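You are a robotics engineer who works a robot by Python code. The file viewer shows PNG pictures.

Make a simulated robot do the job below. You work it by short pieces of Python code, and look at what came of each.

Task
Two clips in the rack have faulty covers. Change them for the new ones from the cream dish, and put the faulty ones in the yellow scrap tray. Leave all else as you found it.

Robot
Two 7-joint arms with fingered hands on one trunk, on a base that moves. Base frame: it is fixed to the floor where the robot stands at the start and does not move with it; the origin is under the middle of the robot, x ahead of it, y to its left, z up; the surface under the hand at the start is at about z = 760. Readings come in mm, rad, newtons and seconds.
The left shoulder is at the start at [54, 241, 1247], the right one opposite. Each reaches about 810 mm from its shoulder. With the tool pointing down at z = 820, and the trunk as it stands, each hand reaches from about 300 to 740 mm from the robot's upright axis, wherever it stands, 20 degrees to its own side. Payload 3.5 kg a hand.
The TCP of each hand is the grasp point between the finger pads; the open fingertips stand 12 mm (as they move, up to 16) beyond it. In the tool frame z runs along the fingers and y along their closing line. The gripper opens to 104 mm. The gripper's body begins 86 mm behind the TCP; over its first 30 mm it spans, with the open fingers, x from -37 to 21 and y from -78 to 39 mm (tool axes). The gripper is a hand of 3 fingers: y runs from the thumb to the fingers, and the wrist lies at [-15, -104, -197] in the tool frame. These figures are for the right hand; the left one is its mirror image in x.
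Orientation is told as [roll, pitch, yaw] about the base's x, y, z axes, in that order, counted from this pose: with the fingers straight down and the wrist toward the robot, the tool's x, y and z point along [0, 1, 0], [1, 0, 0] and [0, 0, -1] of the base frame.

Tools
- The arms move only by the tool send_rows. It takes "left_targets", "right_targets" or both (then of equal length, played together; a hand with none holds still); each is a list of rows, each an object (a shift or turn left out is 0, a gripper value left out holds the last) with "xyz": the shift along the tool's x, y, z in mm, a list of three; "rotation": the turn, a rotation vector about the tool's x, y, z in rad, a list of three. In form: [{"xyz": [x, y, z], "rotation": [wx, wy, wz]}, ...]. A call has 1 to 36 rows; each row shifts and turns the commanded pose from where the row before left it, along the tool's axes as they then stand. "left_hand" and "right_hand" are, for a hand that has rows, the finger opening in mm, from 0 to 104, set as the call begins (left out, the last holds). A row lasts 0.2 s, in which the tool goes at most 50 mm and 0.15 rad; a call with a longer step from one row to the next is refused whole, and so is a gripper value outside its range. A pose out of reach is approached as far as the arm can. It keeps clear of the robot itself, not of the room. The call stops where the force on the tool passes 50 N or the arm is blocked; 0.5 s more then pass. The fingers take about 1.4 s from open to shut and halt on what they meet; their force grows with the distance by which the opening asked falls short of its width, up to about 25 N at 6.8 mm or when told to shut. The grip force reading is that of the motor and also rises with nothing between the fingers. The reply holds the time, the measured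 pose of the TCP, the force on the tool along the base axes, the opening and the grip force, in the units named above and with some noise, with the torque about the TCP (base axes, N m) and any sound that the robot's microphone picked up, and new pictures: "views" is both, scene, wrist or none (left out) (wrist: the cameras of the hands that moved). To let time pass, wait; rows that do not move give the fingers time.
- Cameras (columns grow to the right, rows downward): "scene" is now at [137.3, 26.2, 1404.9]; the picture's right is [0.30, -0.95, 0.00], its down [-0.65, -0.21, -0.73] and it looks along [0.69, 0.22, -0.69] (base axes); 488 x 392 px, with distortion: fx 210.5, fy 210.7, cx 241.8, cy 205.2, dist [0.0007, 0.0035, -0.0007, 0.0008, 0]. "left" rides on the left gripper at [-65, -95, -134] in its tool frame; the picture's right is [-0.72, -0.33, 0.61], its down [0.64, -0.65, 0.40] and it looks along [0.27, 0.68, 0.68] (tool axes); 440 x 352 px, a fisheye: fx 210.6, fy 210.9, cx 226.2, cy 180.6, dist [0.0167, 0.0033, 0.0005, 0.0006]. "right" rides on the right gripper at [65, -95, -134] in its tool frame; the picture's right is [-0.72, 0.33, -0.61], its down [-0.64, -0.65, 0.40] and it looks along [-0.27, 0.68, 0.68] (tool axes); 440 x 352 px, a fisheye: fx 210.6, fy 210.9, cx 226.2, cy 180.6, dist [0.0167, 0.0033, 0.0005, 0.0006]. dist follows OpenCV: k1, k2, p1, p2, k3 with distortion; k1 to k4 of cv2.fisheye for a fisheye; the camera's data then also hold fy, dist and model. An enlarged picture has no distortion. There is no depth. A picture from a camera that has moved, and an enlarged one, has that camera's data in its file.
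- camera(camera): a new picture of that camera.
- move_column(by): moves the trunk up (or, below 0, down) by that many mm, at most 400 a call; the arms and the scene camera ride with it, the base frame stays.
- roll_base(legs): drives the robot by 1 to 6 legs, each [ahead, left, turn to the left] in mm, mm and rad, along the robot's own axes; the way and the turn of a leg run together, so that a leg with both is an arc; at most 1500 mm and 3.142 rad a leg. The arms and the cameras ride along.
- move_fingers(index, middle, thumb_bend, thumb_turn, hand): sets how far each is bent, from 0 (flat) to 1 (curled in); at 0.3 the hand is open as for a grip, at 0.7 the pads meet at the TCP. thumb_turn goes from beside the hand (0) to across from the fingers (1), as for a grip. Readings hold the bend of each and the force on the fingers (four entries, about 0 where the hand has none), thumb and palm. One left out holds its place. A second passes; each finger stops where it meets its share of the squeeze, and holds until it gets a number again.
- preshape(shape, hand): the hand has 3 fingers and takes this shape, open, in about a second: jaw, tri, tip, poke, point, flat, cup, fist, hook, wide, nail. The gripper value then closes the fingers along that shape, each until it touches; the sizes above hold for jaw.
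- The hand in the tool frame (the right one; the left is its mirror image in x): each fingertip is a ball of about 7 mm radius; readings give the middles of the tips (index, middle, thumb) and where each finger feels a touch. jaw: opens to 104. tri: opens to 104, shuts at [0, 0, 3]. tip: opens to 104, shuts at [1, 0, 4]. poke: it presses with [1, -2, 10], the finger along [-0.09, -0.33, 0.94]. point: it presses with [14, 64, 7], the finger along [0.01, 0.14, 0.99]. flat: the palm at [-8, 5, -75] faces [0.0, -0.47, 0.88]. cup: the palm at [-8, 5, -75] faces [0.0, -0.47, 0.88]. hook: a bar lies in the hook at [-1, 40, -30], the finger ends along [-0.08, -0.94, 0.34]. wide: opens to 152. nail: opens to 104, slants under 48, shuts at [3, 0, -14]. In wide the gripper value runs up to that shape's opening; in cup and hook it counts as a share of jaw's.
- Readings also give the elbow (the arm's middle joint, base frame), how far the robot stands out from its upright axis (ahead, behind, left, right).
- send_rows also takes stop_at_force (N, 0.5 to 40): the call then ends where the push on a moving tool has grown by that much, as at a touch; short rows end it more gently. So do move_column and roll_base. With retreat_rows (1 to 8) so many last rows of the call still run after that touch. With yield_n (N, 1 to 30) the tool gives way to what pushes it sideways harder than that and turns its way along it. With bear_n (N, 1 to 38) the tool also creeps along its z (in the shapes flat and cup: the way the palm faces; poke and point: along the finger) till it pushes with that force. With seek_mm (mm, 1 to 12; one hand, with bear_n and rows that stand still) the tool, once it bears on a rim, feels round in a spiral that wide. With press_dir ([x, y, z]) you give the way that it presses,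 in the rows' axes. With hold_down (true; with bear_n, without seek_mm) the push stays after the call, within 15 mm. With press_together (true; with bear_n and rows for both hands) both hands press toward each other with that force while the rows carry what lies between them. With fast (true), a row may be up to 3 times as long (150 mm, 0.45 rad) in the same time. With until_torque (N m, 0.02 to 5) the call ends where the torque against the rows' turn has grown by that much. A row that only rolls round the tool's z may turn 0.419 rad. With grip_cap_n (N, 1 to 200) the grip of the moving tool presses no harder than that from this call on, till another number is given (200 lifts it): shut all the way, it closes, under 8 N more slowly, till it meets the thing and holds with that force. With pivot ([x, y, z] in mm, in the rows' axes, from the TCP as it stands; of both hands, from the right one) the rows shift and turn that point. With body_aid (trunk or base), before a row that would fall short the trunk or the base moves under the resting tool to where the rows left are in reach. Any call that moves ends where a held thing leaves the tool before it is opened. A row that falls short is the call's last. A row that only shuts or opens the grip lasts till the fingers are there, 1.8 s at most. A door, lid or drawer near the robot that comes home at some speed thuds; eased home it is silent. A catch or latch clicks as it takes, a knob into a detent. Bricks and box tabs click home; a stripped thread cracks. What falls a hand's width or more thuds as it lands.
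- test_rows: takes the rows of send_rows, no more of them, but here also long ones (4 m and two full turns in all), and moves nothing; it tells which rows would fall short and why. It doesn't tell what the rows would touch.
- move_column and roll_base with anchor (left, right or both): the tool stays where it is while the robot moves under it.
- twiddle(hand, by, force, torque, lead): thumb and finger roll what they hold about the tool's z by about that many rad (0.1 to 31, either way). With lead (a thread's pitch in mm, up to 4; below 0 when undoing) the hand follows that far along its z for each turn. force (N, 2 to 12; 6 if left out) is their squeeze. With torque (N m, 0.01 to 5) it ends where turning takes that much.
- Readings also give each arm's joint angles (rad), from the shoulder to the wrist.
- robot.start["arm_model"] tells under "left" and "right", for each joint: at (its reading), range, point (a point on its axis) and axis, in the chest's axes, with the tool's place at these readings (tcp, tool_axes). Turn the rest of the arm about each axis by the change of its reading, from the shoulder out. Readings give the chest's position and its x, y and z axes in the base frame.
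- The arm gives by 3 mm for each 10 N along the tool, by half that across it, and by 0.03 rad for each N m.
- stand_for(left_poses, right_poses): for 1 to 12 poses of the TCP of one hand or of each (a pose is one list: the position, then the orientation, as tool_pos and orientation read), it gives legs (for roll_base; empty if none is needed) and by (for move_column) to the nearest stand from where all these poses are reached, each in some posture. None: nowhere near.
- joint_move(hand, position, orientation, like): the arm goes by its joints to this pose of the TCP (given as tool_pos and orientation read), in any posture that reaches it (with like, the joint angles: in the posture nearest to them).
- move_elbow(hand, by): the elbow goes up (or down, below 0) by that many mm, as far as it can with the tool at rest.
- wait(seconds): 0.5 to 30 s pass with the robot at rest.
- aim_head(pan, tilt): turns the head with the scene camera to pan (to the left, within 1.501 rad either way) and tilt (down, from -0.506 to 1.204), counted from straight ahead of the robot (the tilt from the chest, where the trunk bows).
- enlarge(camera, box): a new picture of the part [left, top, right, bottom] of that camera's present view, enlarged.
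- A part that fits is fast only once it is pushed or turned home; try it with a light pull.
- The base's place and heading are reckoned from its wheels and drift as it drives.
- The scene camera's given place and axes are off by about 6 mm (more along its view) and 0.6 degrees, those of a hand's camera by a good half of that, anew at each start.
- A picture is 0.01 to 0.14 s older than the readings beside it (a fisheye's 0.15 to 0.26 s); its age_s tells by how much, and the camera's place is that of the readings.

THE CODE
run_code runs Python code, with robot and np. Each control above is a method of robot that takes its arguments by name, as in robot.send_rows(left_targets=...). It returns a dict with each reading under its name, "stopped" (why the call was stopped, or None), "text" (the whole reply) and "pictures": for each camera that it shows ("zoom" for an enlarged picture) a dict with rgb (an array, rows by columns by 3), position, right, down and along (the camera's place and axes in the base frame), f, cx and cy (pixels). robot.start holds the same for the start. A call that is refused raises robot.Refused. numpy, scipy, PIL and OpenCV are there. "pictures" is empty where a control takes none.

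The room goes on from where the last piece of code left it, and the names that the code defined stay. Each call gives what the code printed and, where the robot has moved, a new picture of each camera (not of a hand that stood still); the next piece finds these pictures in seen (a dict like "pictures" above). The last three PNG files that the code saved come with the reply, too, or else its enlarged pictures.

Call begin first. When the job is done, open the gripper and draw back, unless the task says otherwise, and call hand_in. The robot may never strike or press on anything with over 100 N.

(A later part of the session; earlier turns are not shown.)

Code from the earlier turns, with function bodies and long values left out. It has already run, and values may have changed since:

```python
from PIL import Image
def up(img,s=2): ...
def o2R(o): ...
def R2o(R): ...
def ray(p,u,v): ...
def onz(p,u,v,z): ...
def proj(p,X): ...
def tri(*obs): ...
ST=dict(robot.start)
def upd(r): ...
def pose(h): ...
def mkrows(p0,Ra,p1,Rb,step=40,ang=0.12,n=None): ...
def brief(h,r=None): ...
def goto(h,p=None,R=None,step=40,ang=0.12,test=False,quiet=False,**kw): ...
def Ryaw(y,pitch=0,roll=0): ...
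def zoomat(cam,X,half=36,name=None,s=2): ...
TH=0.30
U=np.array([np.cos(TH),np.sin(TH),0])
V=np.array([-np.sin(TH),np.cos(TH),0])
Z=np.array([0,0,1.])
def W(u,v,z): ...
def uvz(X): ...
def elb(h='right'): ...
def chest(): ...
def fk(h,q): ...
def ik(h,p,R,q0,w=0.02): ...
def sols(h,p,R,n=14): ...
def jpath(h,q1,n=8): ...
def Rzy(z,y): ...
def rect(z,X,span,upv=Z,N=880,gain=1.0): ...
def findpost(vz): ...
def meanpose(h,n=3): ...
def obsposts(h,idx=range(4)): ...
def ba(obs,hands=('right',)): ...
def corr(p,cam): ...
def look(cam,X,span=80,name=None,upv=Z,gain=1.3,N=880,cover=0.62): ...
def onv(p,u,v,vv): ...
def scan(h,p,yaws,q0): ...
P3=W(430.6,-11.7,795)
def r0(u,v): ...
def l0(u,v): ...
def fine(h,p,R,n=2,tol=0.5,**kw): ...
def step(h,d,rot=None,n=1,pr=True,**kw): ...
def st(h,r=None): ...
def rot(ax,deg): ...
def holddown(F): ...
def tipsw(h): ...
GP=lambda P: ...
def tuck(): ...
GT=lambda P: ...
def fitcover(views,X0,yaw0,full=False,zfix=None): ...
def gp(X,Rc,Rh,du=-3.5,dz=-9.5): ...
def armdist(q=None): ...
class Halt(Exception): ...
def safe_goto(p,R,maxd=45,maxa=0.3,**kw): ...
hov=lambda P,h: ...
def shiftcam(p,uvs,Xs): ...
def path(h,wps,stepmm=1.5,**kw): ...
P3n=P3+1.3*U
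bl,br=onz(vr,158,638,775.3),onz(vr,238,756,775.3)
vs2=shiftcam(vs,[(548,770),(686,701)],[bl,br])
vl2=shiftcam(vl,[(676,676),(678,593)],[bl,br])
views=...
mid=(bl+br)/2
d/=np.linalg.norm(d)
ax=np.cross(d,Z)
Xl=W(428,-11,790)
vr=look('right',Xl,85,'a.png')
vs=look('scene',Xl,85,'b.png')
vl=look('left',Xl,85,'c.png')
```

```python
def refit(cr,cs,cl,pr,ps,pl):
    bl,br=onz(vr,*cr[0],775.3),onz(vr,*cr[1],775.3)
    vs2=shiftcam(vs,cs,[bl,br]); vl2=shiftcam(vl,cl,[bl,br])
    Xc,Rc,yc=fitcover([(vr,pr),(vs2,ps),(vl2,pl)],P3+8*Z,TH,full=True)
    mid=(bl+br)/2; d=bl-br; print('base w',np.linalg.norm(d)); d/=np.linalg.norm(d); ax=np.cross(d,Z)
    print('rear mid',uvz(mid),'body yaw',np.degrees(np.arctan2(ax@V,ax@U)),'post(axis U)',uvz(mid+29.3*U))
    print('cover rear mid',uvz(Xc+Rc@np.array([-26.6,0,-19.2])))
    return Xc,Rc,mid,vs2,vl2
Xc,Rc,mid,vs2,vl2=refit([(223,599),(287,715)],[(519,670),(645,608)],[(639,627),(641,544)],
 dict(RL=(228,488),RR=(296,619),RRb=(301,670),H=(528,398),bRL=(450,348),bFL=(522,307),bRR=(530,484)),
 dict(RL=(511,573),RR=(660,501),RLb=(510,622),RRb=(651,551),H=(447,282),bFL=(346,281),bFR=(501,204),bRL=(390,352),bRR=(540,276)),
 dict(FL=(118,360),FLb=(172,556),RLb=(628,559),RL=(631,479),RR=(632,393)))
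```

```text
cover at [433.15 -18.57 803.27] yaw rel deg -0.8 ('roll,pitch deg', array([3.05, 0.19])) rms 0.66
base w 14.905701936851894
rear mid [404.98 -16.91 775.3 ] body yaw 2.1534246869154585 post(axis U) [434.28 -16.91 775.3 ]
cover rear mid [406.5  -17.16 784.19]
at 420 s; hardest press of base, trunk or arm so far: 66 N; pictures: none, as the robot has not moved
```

```python
r=step('right',1.1*U+1.3*V-2*Z,rot=np.radians(-2.5)*U,n=4,stop_at_force=3)
print(r['text'][:900])
upd(robot.wait(seconds=0.5)); st('right')
vr=look('right',Xl,85,'a.png'); vs=look('scene',Xl,85,'b.png'); vl=look('left',Xl,85,'c.png')
```

```text
right uvz [435.66 -12.19 796.9 ] rpy [0.14, -0.045, 1.511] Fuvz [-0.27  0.82  0.3 ] T [ 0.02 -0.04  0.02] w 12.2 g 7.9 ff [7.6, 0.0, 0.1, 0.0, 7.6, 0.0] stop None
    right_touch [[0.7, 8.3, 5.3], None, [0.5, -11.0, 2.5]]
time_s: 420.7
left_tool_pos: [495.2, 197.9, 875.7]
left_orientation: [-0.002, -0.731, -0.956]
left_wrist_force: [0.3, 0.9, 0.0]
left_torque: [0.01, -0.01, 0.01]
left_width: 0.0
left_grip_force: 0.1
left_shape: poke
left_bend: [0.71, 0.93, 1.0, 1.0]
left_finger forces: [0.0, 0.0, 0.0, 0.0, 0.0, 0.0]
left_fingertips: [[-1.8, -0.2, 3.2], [8.2, -3.8, -46.3], [-5.5, -3.0, -41.6]]
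left_joint angles: [0.667, -0.045, -0.585, 1.007, 1.613, -0.737, -1.44]
left_elbow: [116.3, 431.0, 995.0]
right_tool_pos: [419.8, 117.1, 796.9]
right_orientation: [0.14, -0.045, 1.811]
right_wrist_force: [-0.5, 0.7, 0.3]
right_torque: [0.03, -0.03, 0.02]
right_width: 12.2
right_grip_force: 7.9
right_shape: tip
right_bend: [0.64, 1.0, 0.64, 1.0]
right_finger forces: [7.6, 0.0, 0.1, 0.0, 7.6, 0.0]
right_fingertips: [[-0.5, 12.0, 4.2], [-9.0, -3.0, -58.7], [-0.8, -15.8, 2.8]]
right_touch: [[0.7, 8.3, 5.3], -, [0.5, -11.
right uvz [435.59 -12.06 797.1 ] rpy [0.138, -0.045, 1.513] Fuvz [-0.29  0.09  0.8 ] T [-0.01  0.03  0.01] w 12.2 g 8.5 ff [7.5, 0.0, 0.0, 0.0, 7.5, 0.1] stop None
at 421 s; hardest press of base, trunk or arm so far: 66 N; pictures: scene, a.png, b.png, c.png
```

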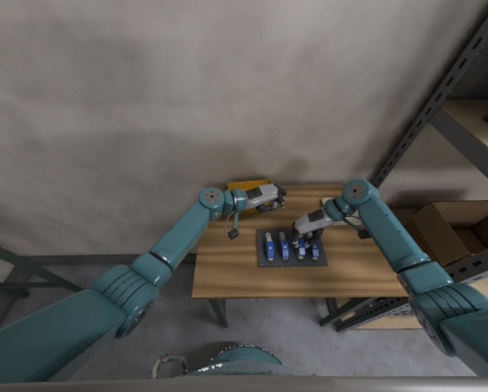

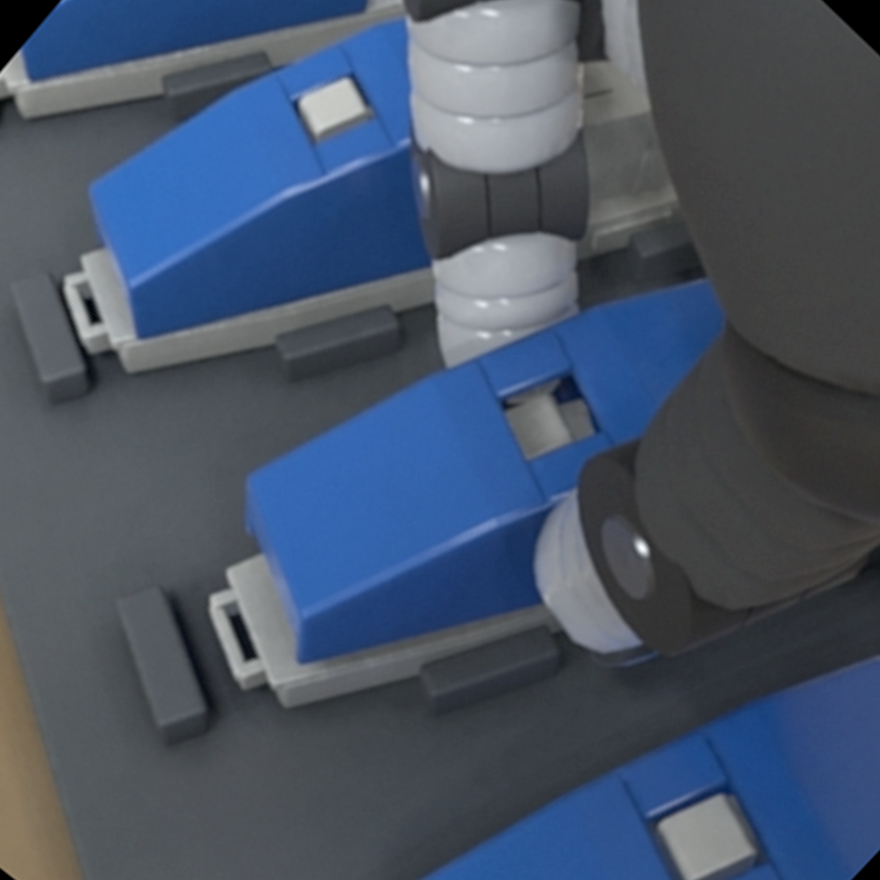

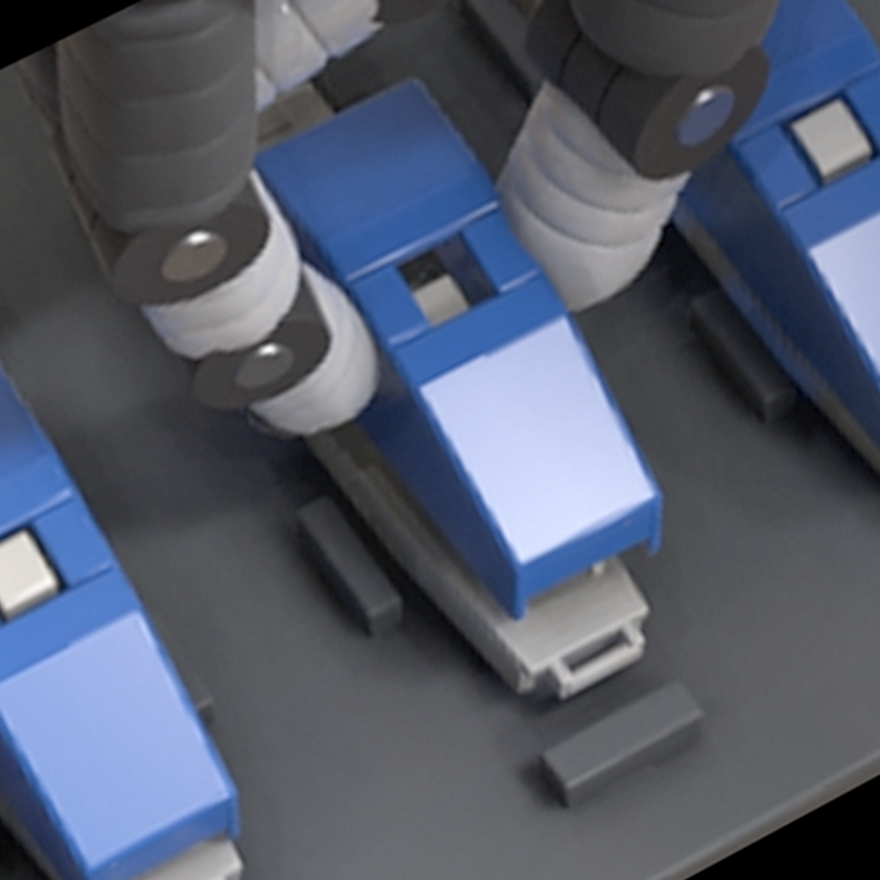

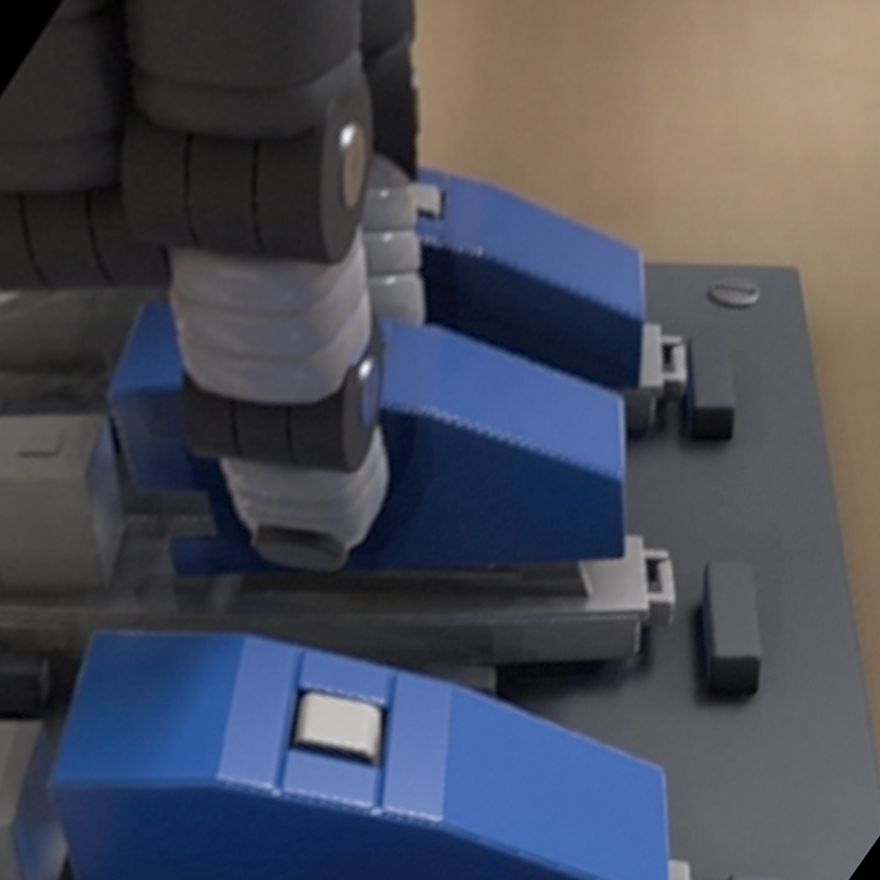

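```python
print(r['text'][900:])
print(U,V,Z)
am=robot.start['arm_model']['right']
print([j['range'] for j in (am['joints'] if 'joints' in am else am)] if not isinstance(am,dict) or 'joints' in am else am)
print(ST['right_joint angles'])
p,R=pose('right'); print(np.round([uvz(R[:,i]) for i in range(3)],3))
```

```text
0, 2.5]]
right_joint angles: [0.546, 0.384, -0.361, 1.321, 1.187, -1.555, -1.234]
right_elbow: [239.9, -114.1, 991.4]
right joints allow a turn about the tool's z of: [2.094, -1.745]
trunk travel left (down, up): [-333.0, 421.0]
robot x, y, heading: [-52.6, 160.3, 0.291]
stands out: [560.0, 240.0, 301.0, 412.0]
chest position: [-17.3, 172.3, 1238.3]
chest axes: [[0.9537, 0.2828, -0.1024], [-0.2843, 0.9587, 0.0], [0.0982, 0.0292, 0.9947]]
head pan, tilt: [0.0, 0.901]
hardest press of base, trunk or arm so far: 66 N
stops so far: 2
[0.96 0.3  0.  ] [-0.3   0.96  0.  ] [0. 0. 1.]
{'at': [1.21492, -0.02897, -1.30394, 1.64131, -2.68292, 1.78006, -1.76505], 'range': [[-1.15192, 2.96706], [-0.40143, 2.56563], [-2.56563, 2.56563], [0.03491, 2.51327], [-2.86234, 2.86234], [-2.00713, 2.00713], [-3.00197, 3.00197]], 'point': [[20.0, -173.5, 0.0], [20.0, -240.5, 0.0], [104.8, -237.9, -31.5], [304.5, -204.1, -97.7], [331.4, -115.8, -82.1], [331.3, 65.9, -29.0], [368.5, 65.9, -69.5]], 'axis': [[0.0, -1.0, 0.0], [-0.3484, 0.0, -0.9373], [0.9369, 0.0289, -0.3483], [0.3433, -0.2636, 0.9015], [-0.0004, 0.9598, 0.2808], [-0.7236, 0.1935, -0.6625], [0.6752, -0.0004, -0.7376]], 'slides': [False, False, False, False, False, False, False], 'tcp': [454.1, 80.9, -215.3], 'tool_axes': [[0.0006, 1.0, 0.0], [0.9954, -0.0006, 0.0954], [0.0954, -0.0001, -0.9954]]}
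[0.546, 0.384, -0.363, 1.321, 1.187, -1.555, -1.234]
[[ 0.19 -0.98 -0.01]
 [-0.97 -0.19  0.16]
 [-0.16 -0.02 -0.99]]
at 421 s; hardest press of base, trunk or arm so far: 66 N; pictures: none, as the robot has not moved
```

```python
R0=np.array([[0,1,0],[1,0,0],[0,0,-1.]]).T
p_,R_=pose('right'); print(np.round([uvz(R_[:,i]) for i in range(3)],3))
r=step('right',0.8*U+1.0*V+1.0*Z,rot=np.radians(-2.5)*U+np.radians(-3.8)*V+np.radians(0.8)*Z,n=4,stop_at_force=3)
upd(robot.wait(seconds=0.5)); st('right')
vr=look('right',Xl,85,'a.png'); vs=look('scene',Xl,85,'b.png'); vl=look('left',Xl,85,'c.png')
```

```text
[[-0.99  0.05  0.14]
 [ 0.06  1.    0.04]
 [-0.14  0.05 -0.99]]
right uvz [438.56 -13.3  797.4 ] rpy [0.072, -0.006, 1.528] Fuvz [-0.24  0.91 -1.6 ] T [-0.01  0.   -0.01] w 12.2 g 7.7 ff [7.5, 0.0, 0.0, 0.1, 7.6, 0.1] stop None
    right_touch [[-0.1, 8.6, 4.9], None, [-0.6, -10.9, 3.5]]
right uvz [438.72 -13.45 797.6 ] rpy [0.072, -0.007, 1.531] Fuvz [ 0.07 -0.13  0.2 ] T [ 0.02 -0.03 -0.02] w 12.2 g 7.8 ff [7.5, 0.0, 0.0, 0.1, 7.5, 0.1] stop None
at 423 s; hardest press of base, trunk or arm so far: 66 N; pictures: scene, right, a.png, b.png, c.png
```

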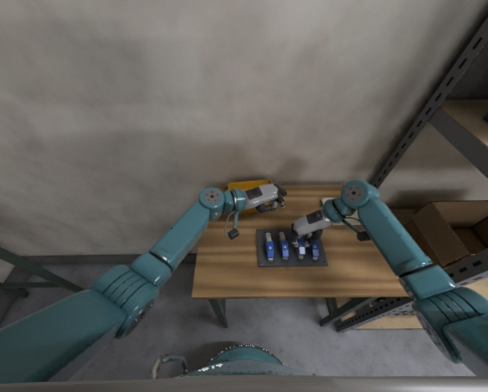

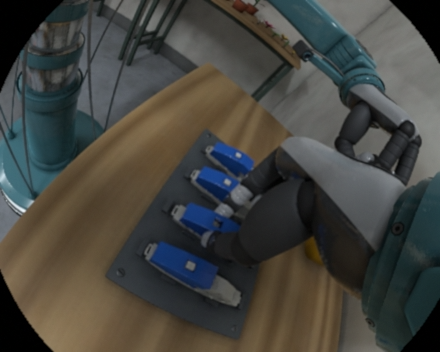

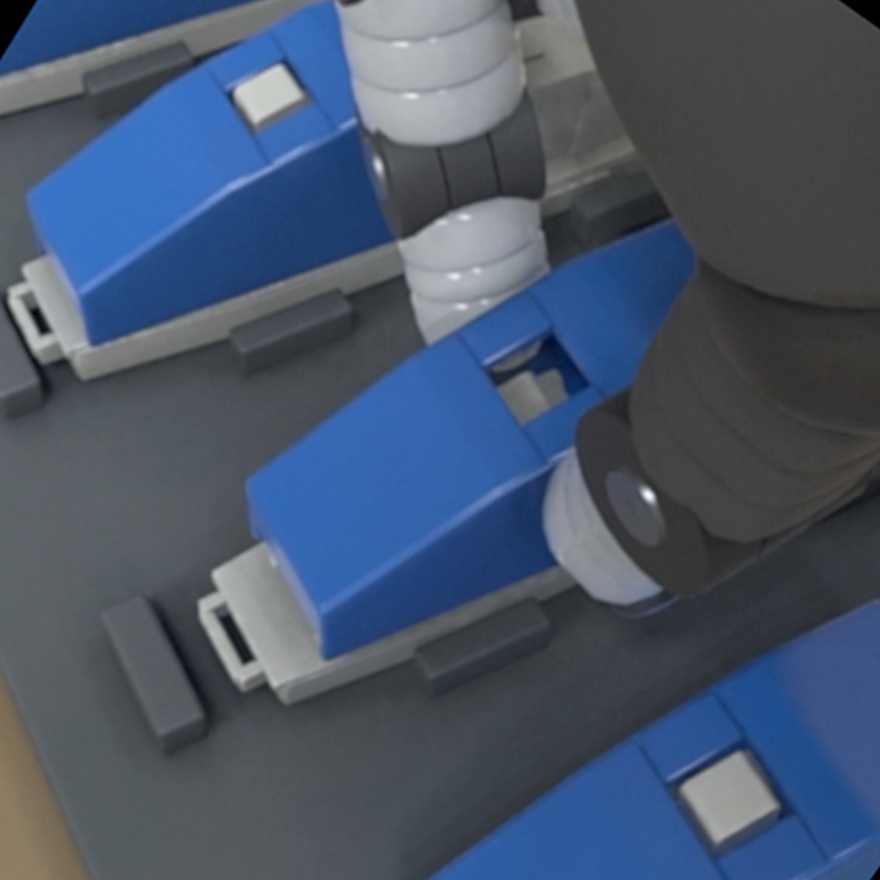

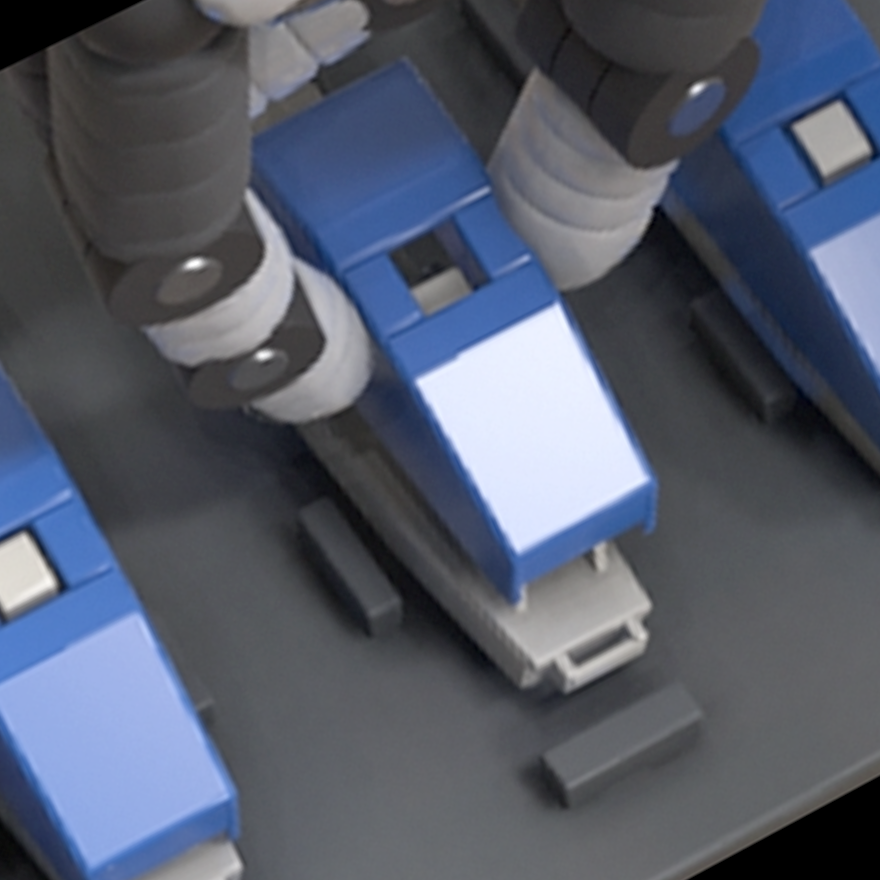

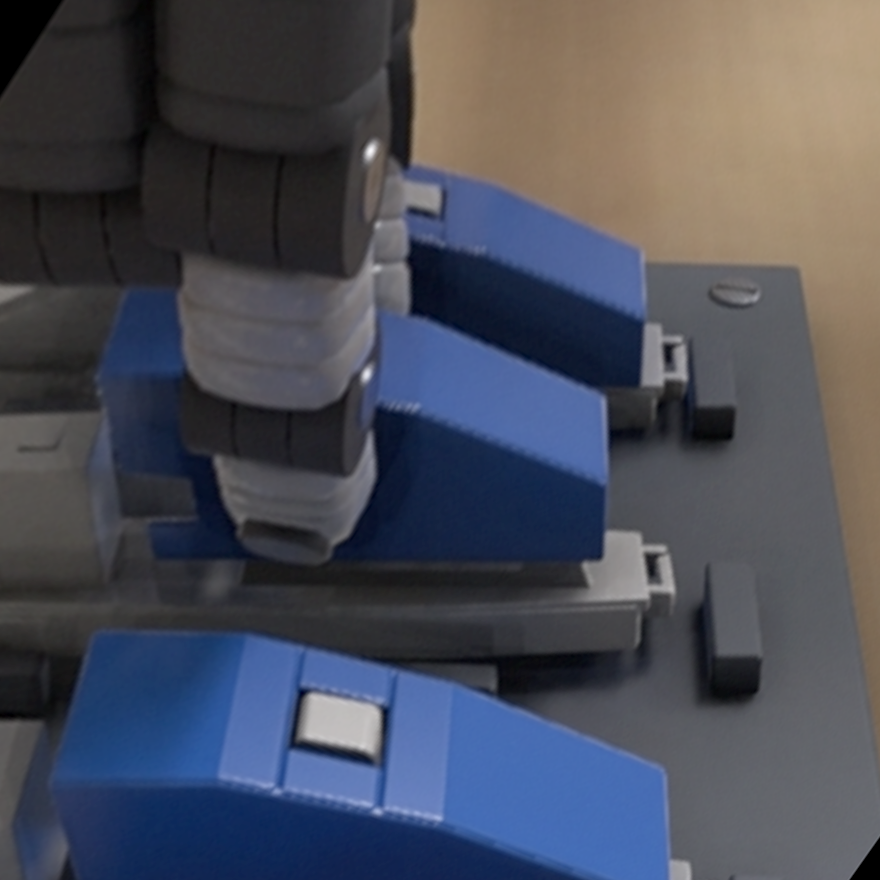

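```python
Xc,Rc,mid,vs2,vl2=refit([(212,571),(283,689)],[(533,668),(653,603)],[(645,602),(642,533)],
 dict(RL=(248,482),RR=(321,608),RRb=(327,660),H=(535,375),bRL=(458,334),bFL=(530,290),bRR=(546,461)),
 dict(RL=(515,556),RR=(656,482),RLb=(513,603),RRb=(648,533),H=(437,268),bFL=(338,272),bFR=(492,189),bRL=(385,341),bRR=(535,260)),
 dict(FL=(98,372),FLb=(153,560),RLb=(602,561),RL=(606,482),RR=(605,393)))
print('post from clip 2 / 4 in right view',uvz(onz(vr,270,92,795)),uvz(onz(vr,728,796,795)))
```

```text
cover at [436.34 -14.76 800.32] yaw rel deg 0.5 ('roll,pitch deg', array([1.72, 0.17])) rms 0.63
base w 15.590611789577235
rear mid [405.32 -13.11 775.3 ] body yaw 2.3072835544987274 post(axis U) [434.62 -13.11 775.3 ]
cover rear mid [409.67 -14.41 781.21]
post from clip 2 / 4 in right view [431.78  35.27 795.  ] [430.33 -57.4  795.  ]
at 423 s; hardest press of base, trunk or arm so far: 66 N; pictures: none, as the robot has not moved
```

```python
r=step('right',-1.6*U+2.6*V,n=4,stop_at_force=3)
upd(robot.wait(seconds=0.5)); st('right')
vr=look('right',Xl,85,'a.png'); vs=look('scene',Xl,85,'b.png'); vl=look('left',Xl,85,'c.png')
```

```text
right uvz [437.22 -10.16 797.7 ] rpy [0.072, -0.007, 1.531] Fuvz [-0.38  0.12 -0.2 ] T [-0.02  0.02 -0.03] w 12.2 g 8.2 ff [7.5, 0.1, 0.1, 0.1, 7.5, 0.0] stop None
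    right_touch [[0.1, 8.7, 3.6], None, [0.5, -11.3, 3.1]]
right uvz [437.32 -10.19 797.8 ] rpy [0.071, -0.007, 1.53] Fuvz [-0.53 -0.36 -0.6 ] T [ 0.02  0.03 -0.05] w 12.2 g 8.0 ff [7.6, 0.1, 0.0, 0.0, 7.5, 0.0] stop None
at 425 s; hardest press of base, trunk or arm so far: 66 N; pictures: scene, a.png, b.png, c.png
```

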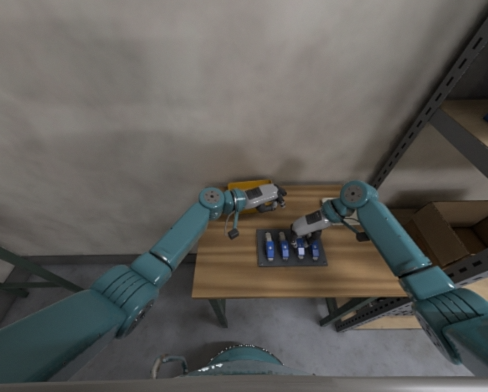

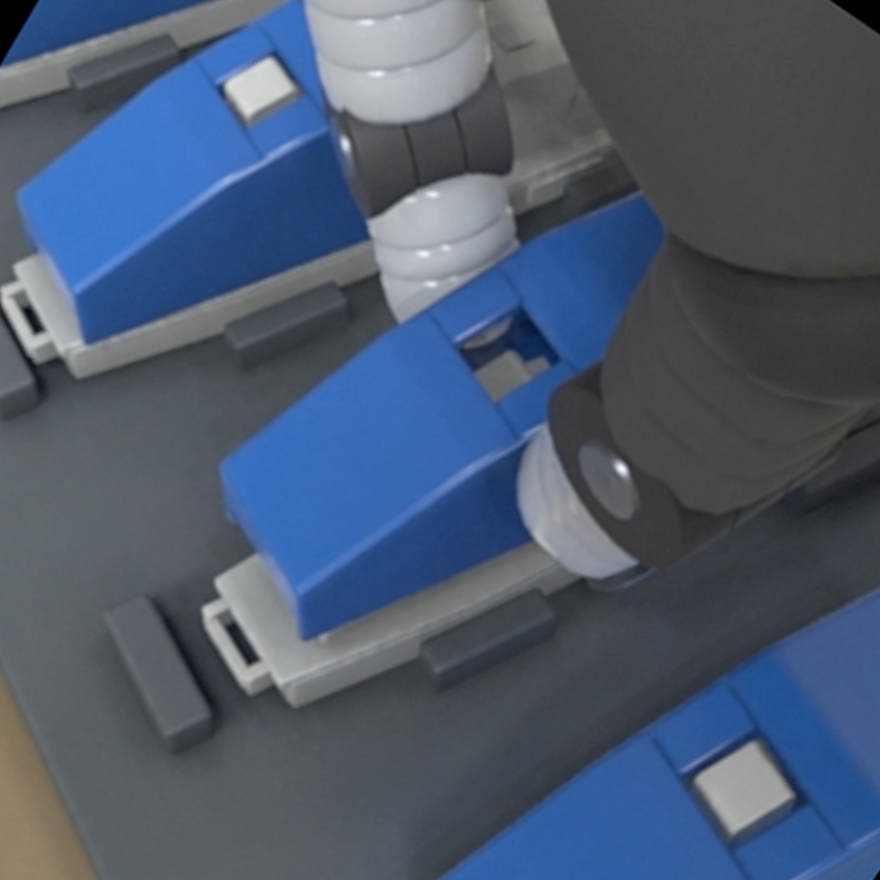

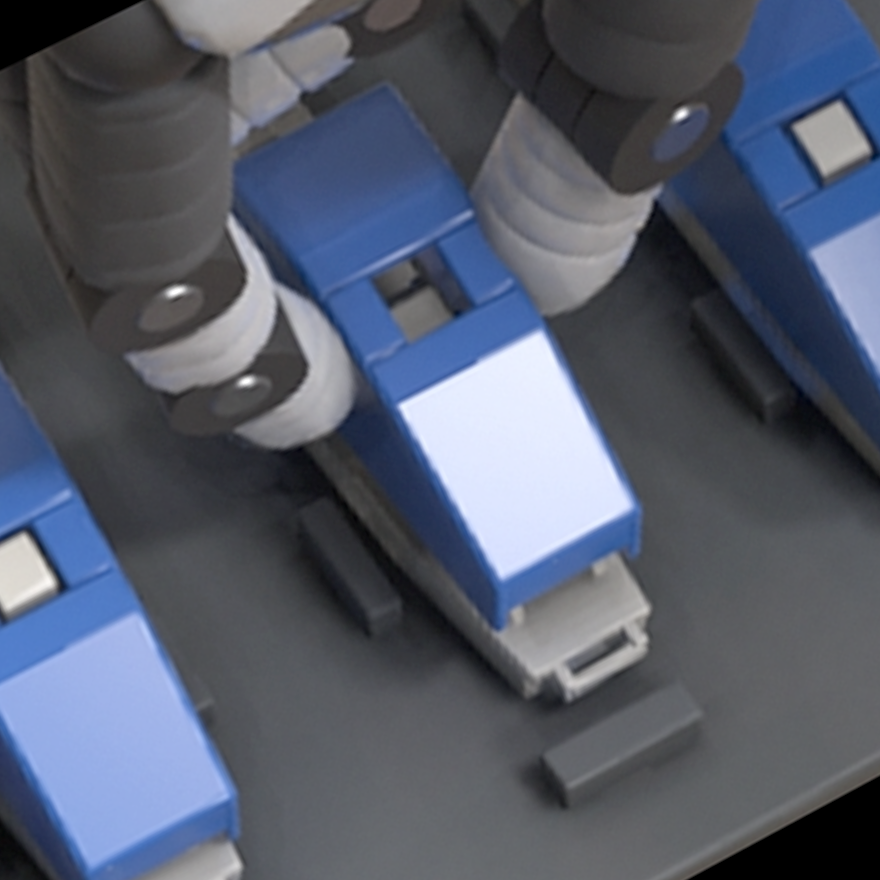

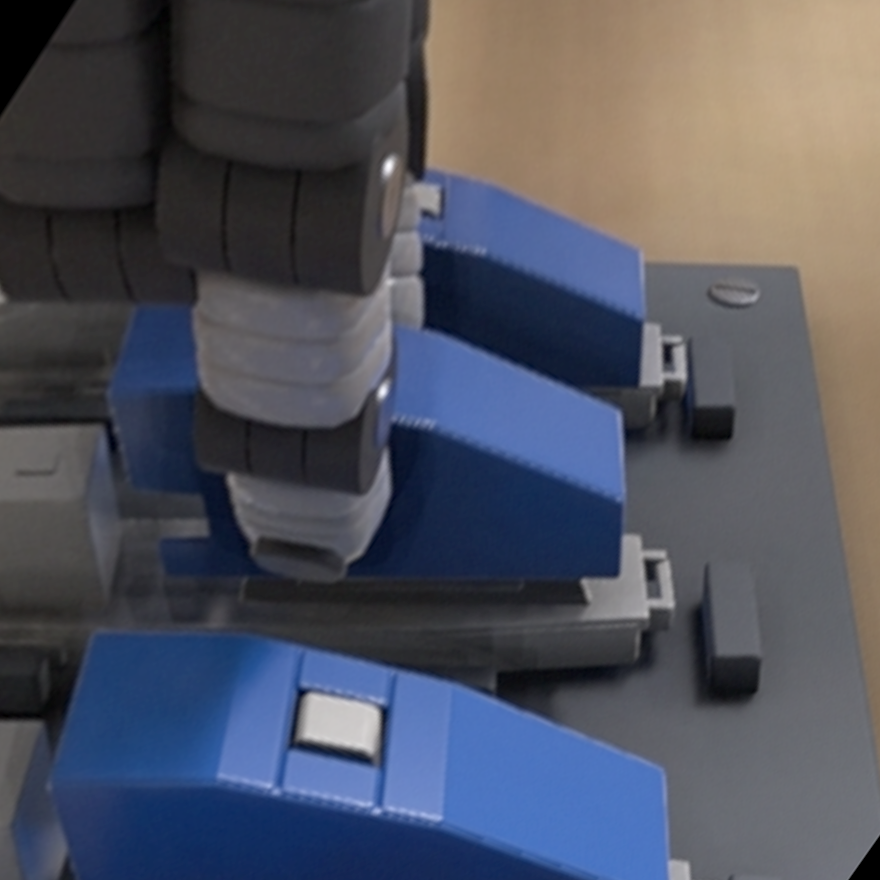

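```python
Xc,Rc,mid,vs2,vl2=refit([(215,579),(286,688)],[(532,675),(653,606)],[(643,619),(641,535)],
 dict(RL=(221,467),RR=(299,591),RRb=(304,640),H=(508,351),bRL=(431,313),bFL=(502,267),bRR=(518,439)),
 dict(RL=(499,583),RR=(641,507),RLb=(497,631),RRb=(634,561),H=(420,294),bFL=(320,298),bFR=(475,214),bRL=(368,367),bRR=(518,286)),
 dict(FL=(109,386),FLb=(164,576),RLb=(618,577),RL=(622,498),RR=(622,407)))
print('post from clip 2 / 4 in right view',uvz(onz(vr,262,86,795)),uvz(onz(vr,743,786,795)))
print('post3 top corners', uvz(onz(vr,512,348,795)),uvz(onz(vr,474,372,795)), uvz(onz(vs2,388,307,795)),uvz(onz(vs2,430,285,795)))
```

```text
cover at [434.71 -12.01 801.42] yaw rel deg 0.5 ('roll,pitch deg', array([1.78, 0.19])) rms 0.71
base w 14.568918988685892
rear mid [405.29 -13.11 775.3 ] body yaw 2.722339981885353 post(axis U) [434.59 -13.11 775.3 ]
cover rear mid [408.05 -11.64 782.32]
post from clip 2 / 4 in right view [432.48  35.95 795.  ] [430.9  -57.08 795.  ]
post3 top corners [437.69  -8.07 795.  ] [433.02  -8.8  795.  ] [437.76  -9.73 795.  ] [437.76 -14.49 795.  ]
at 425 s; hardest press of base, trunk or arm so far: 66 N; pictures: none, as the robot has not moved
```

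```python
r=step('right',-0.2*V-6*Z,n=12,stop_at_force=3)
upd(robot.wait(seconds=0.5)); st('right')
vr=look('right',Xl,85,'a.png'); vs=look('scene',Xl,85,'b.png'); vl=look('left',Xl,85,'c.png')
```

```text
right uvz [435.84 -10.57 793.1 ] rpy [0.071, -0.007, 1.53] Fuvz [-0.66 -0.11  3.4 ] T [0.02 0.03 0.  ] w 12.3 g 7.6 ff [7.8, 0.0, 0.0, 0.0, 7.8, 0.0] stop None
    right_touch [[0.1, 8.0, 2.8], None, [0.3, -11.3, 3.6]]
right uvz [435.84 -10.57 793.1 ] rpy [0.072, -0.005, 1.532] Fuvz [-0.6  -0.23  1.8 ] T [ 0.02 -0.02  0.04] w 12.3 g 8.0 ff [7.8, 0.1, 0.1, 0.0, 7.8, 0.1] stop None
at 428 s; hardest press of base, trunk or arm so far: 66 N; pictures: scene, right, a.png, b.png, c.png
```

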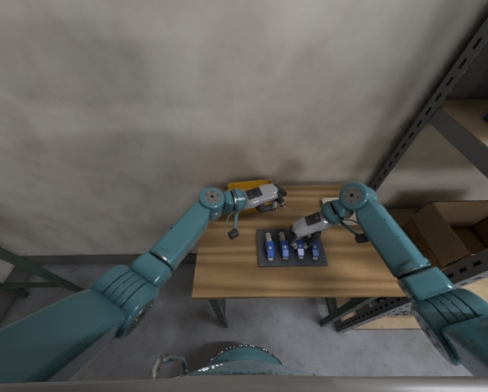

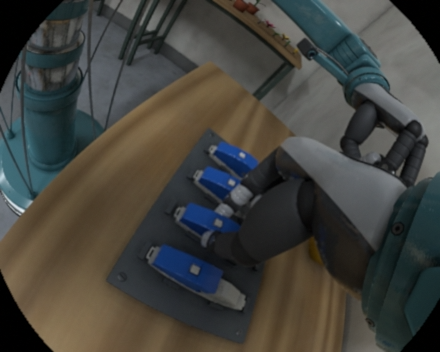

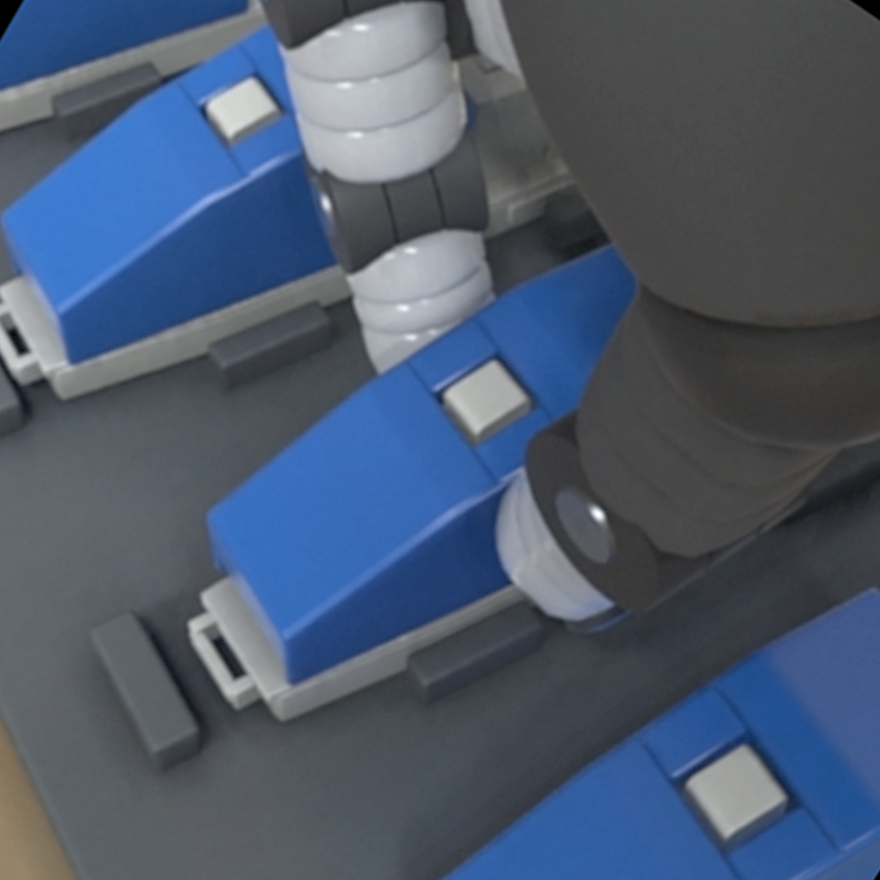

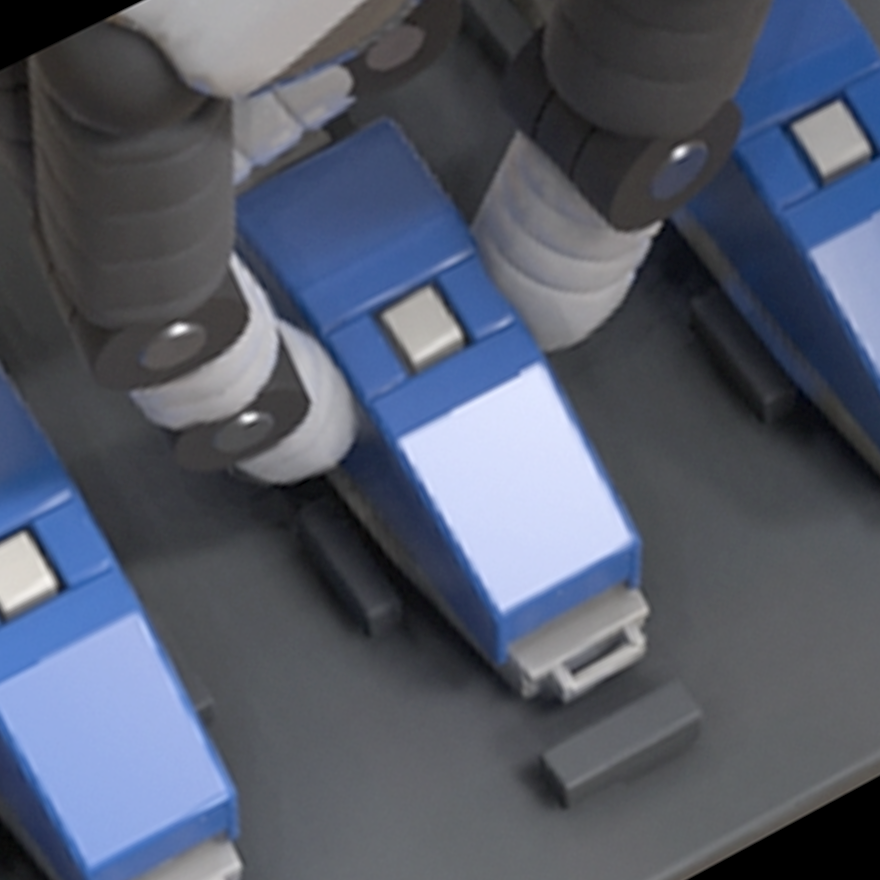

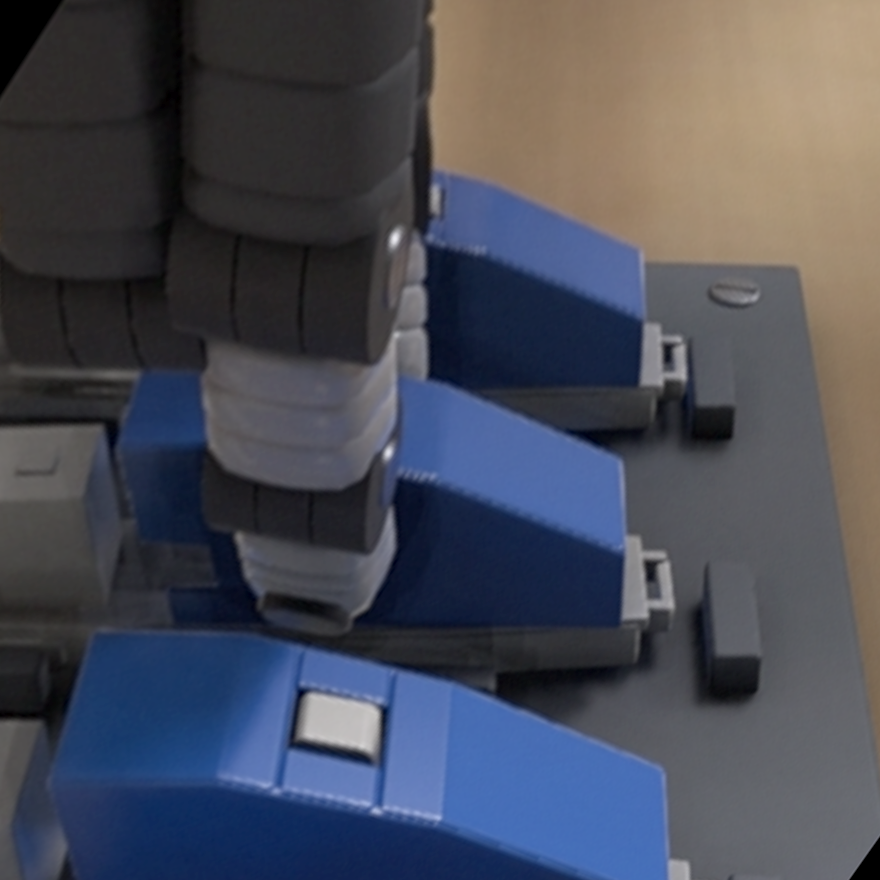

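```python
_,Rr=pose('right')
r=upd(robot.send_rows(right_targets=[{}]*10,bear_n=15,grip_cap_n=24,press_dir=[float(v) for v in Rr.T@(-Z)])); st('right',r)
print([l for l in r['text'].split('\n') if 'heard' in l or 'sound' in l or 'snap' in l or 'bear' in l or 'click' in l])
vr=look('right',Xl,85,'a.png'); vs=look('scene',Xl,85,'b.png'); vl=look('left',Xl,85,'c.png')
```

```text
right uvz [437.95  -8.5  791.2 ] rpy [0.069, -0.008, 1.53] Fuvz [-1.24 -0.98 14.9 ] T [-0.02  0.02  0.02] w 11.6 g 24.0 ff [27.2, 0.0, 0.0, 0.1, 27.1, 0.0] stop None
    right_touch [[0.2, 8.6, 4.7], None, [0.7, -9.6, 2.4]]
    heard snap
['heard: snap']
at 430 s; hardest press of base, trunk or arm so far: 66 N; pictures: scene, a.png, b.png, c.png
```

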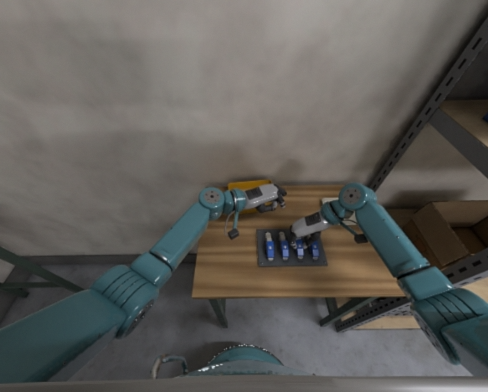

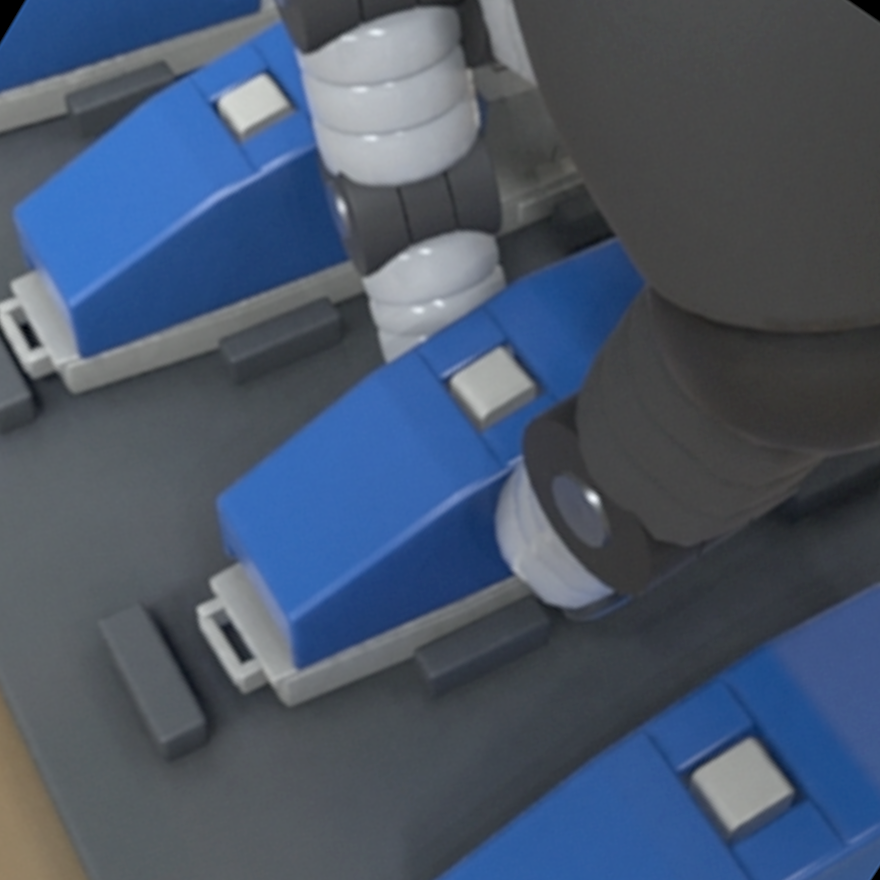

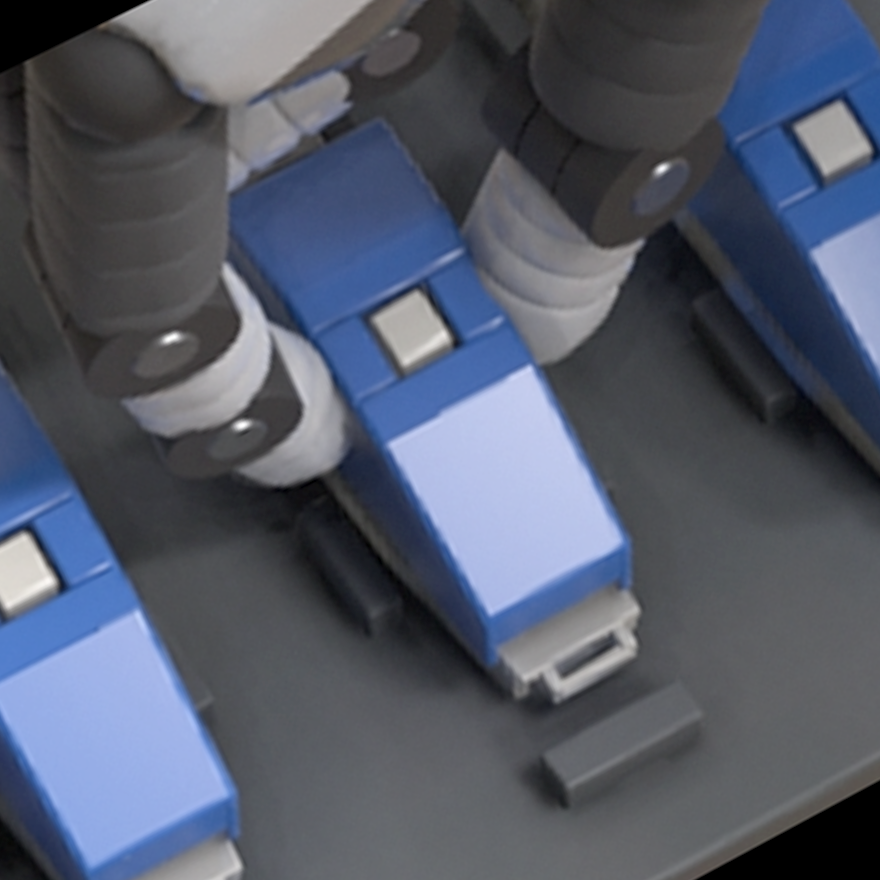

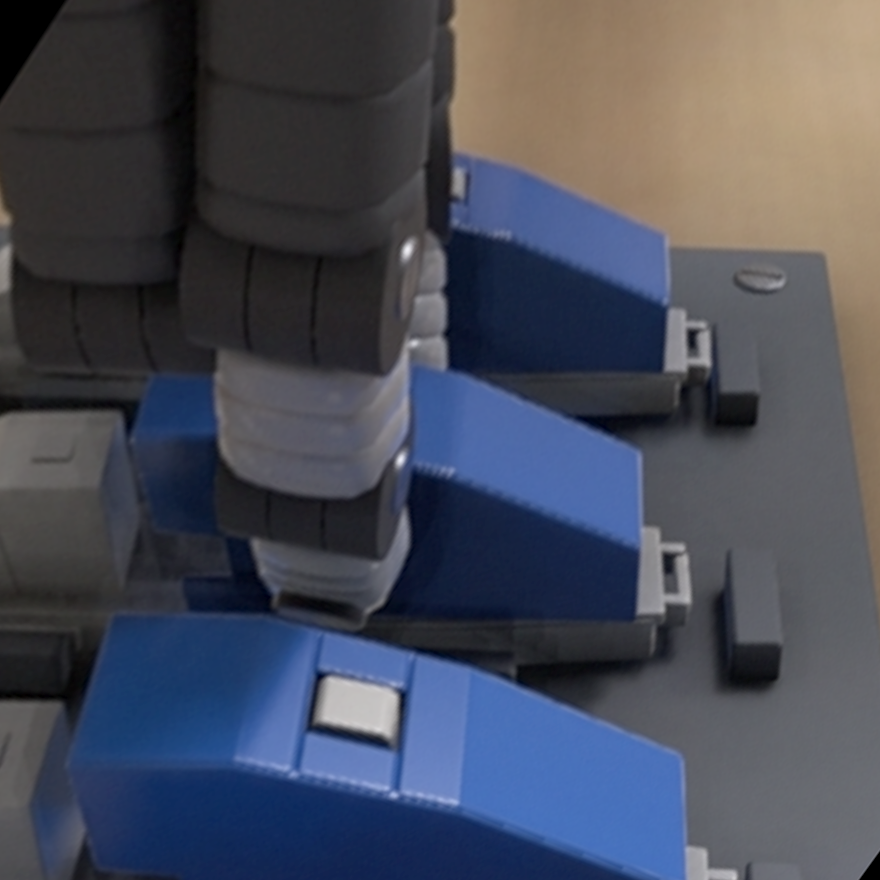

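```python
r=step('right',6.5*Z,n=6)
upd(robot.wait(seconds=0.5)); st('right')
vl=look('left',Xl,85,'c.png'); vs=look('scene',W(450,-11,785),130,'b.png')
```

```text
right uvz [433.82 -10.68 791.  ] rpy [0.07, -0.006, 1.529] Fuvz [1.26 0.03 2.3 ] T [-0.01 -0.02  0.04] w 11.3 g 24.3 ff [24.9, 0.0, 0.0, 0.0, 24.6, 0.1] stop None
    right_touch [[0.2, 7.5, 4.1], None, [0.6, -9.6, 2.7]]
right uvz [433.79 -10.78 791.  ] rpy [0.072, -0.006, 1.529] Fuvz [1.35 0.63 2.6 ] T [ 0.04  0.04 -0.01] w 11.3 g 24.1 ff [24.9, 0.0, 0.0, 0.1, 24.5, 0.0] stop None
at 432 s; hardest press of base, trunk or arm so far: 66 N; pictures: scene, c.png, b.png
```

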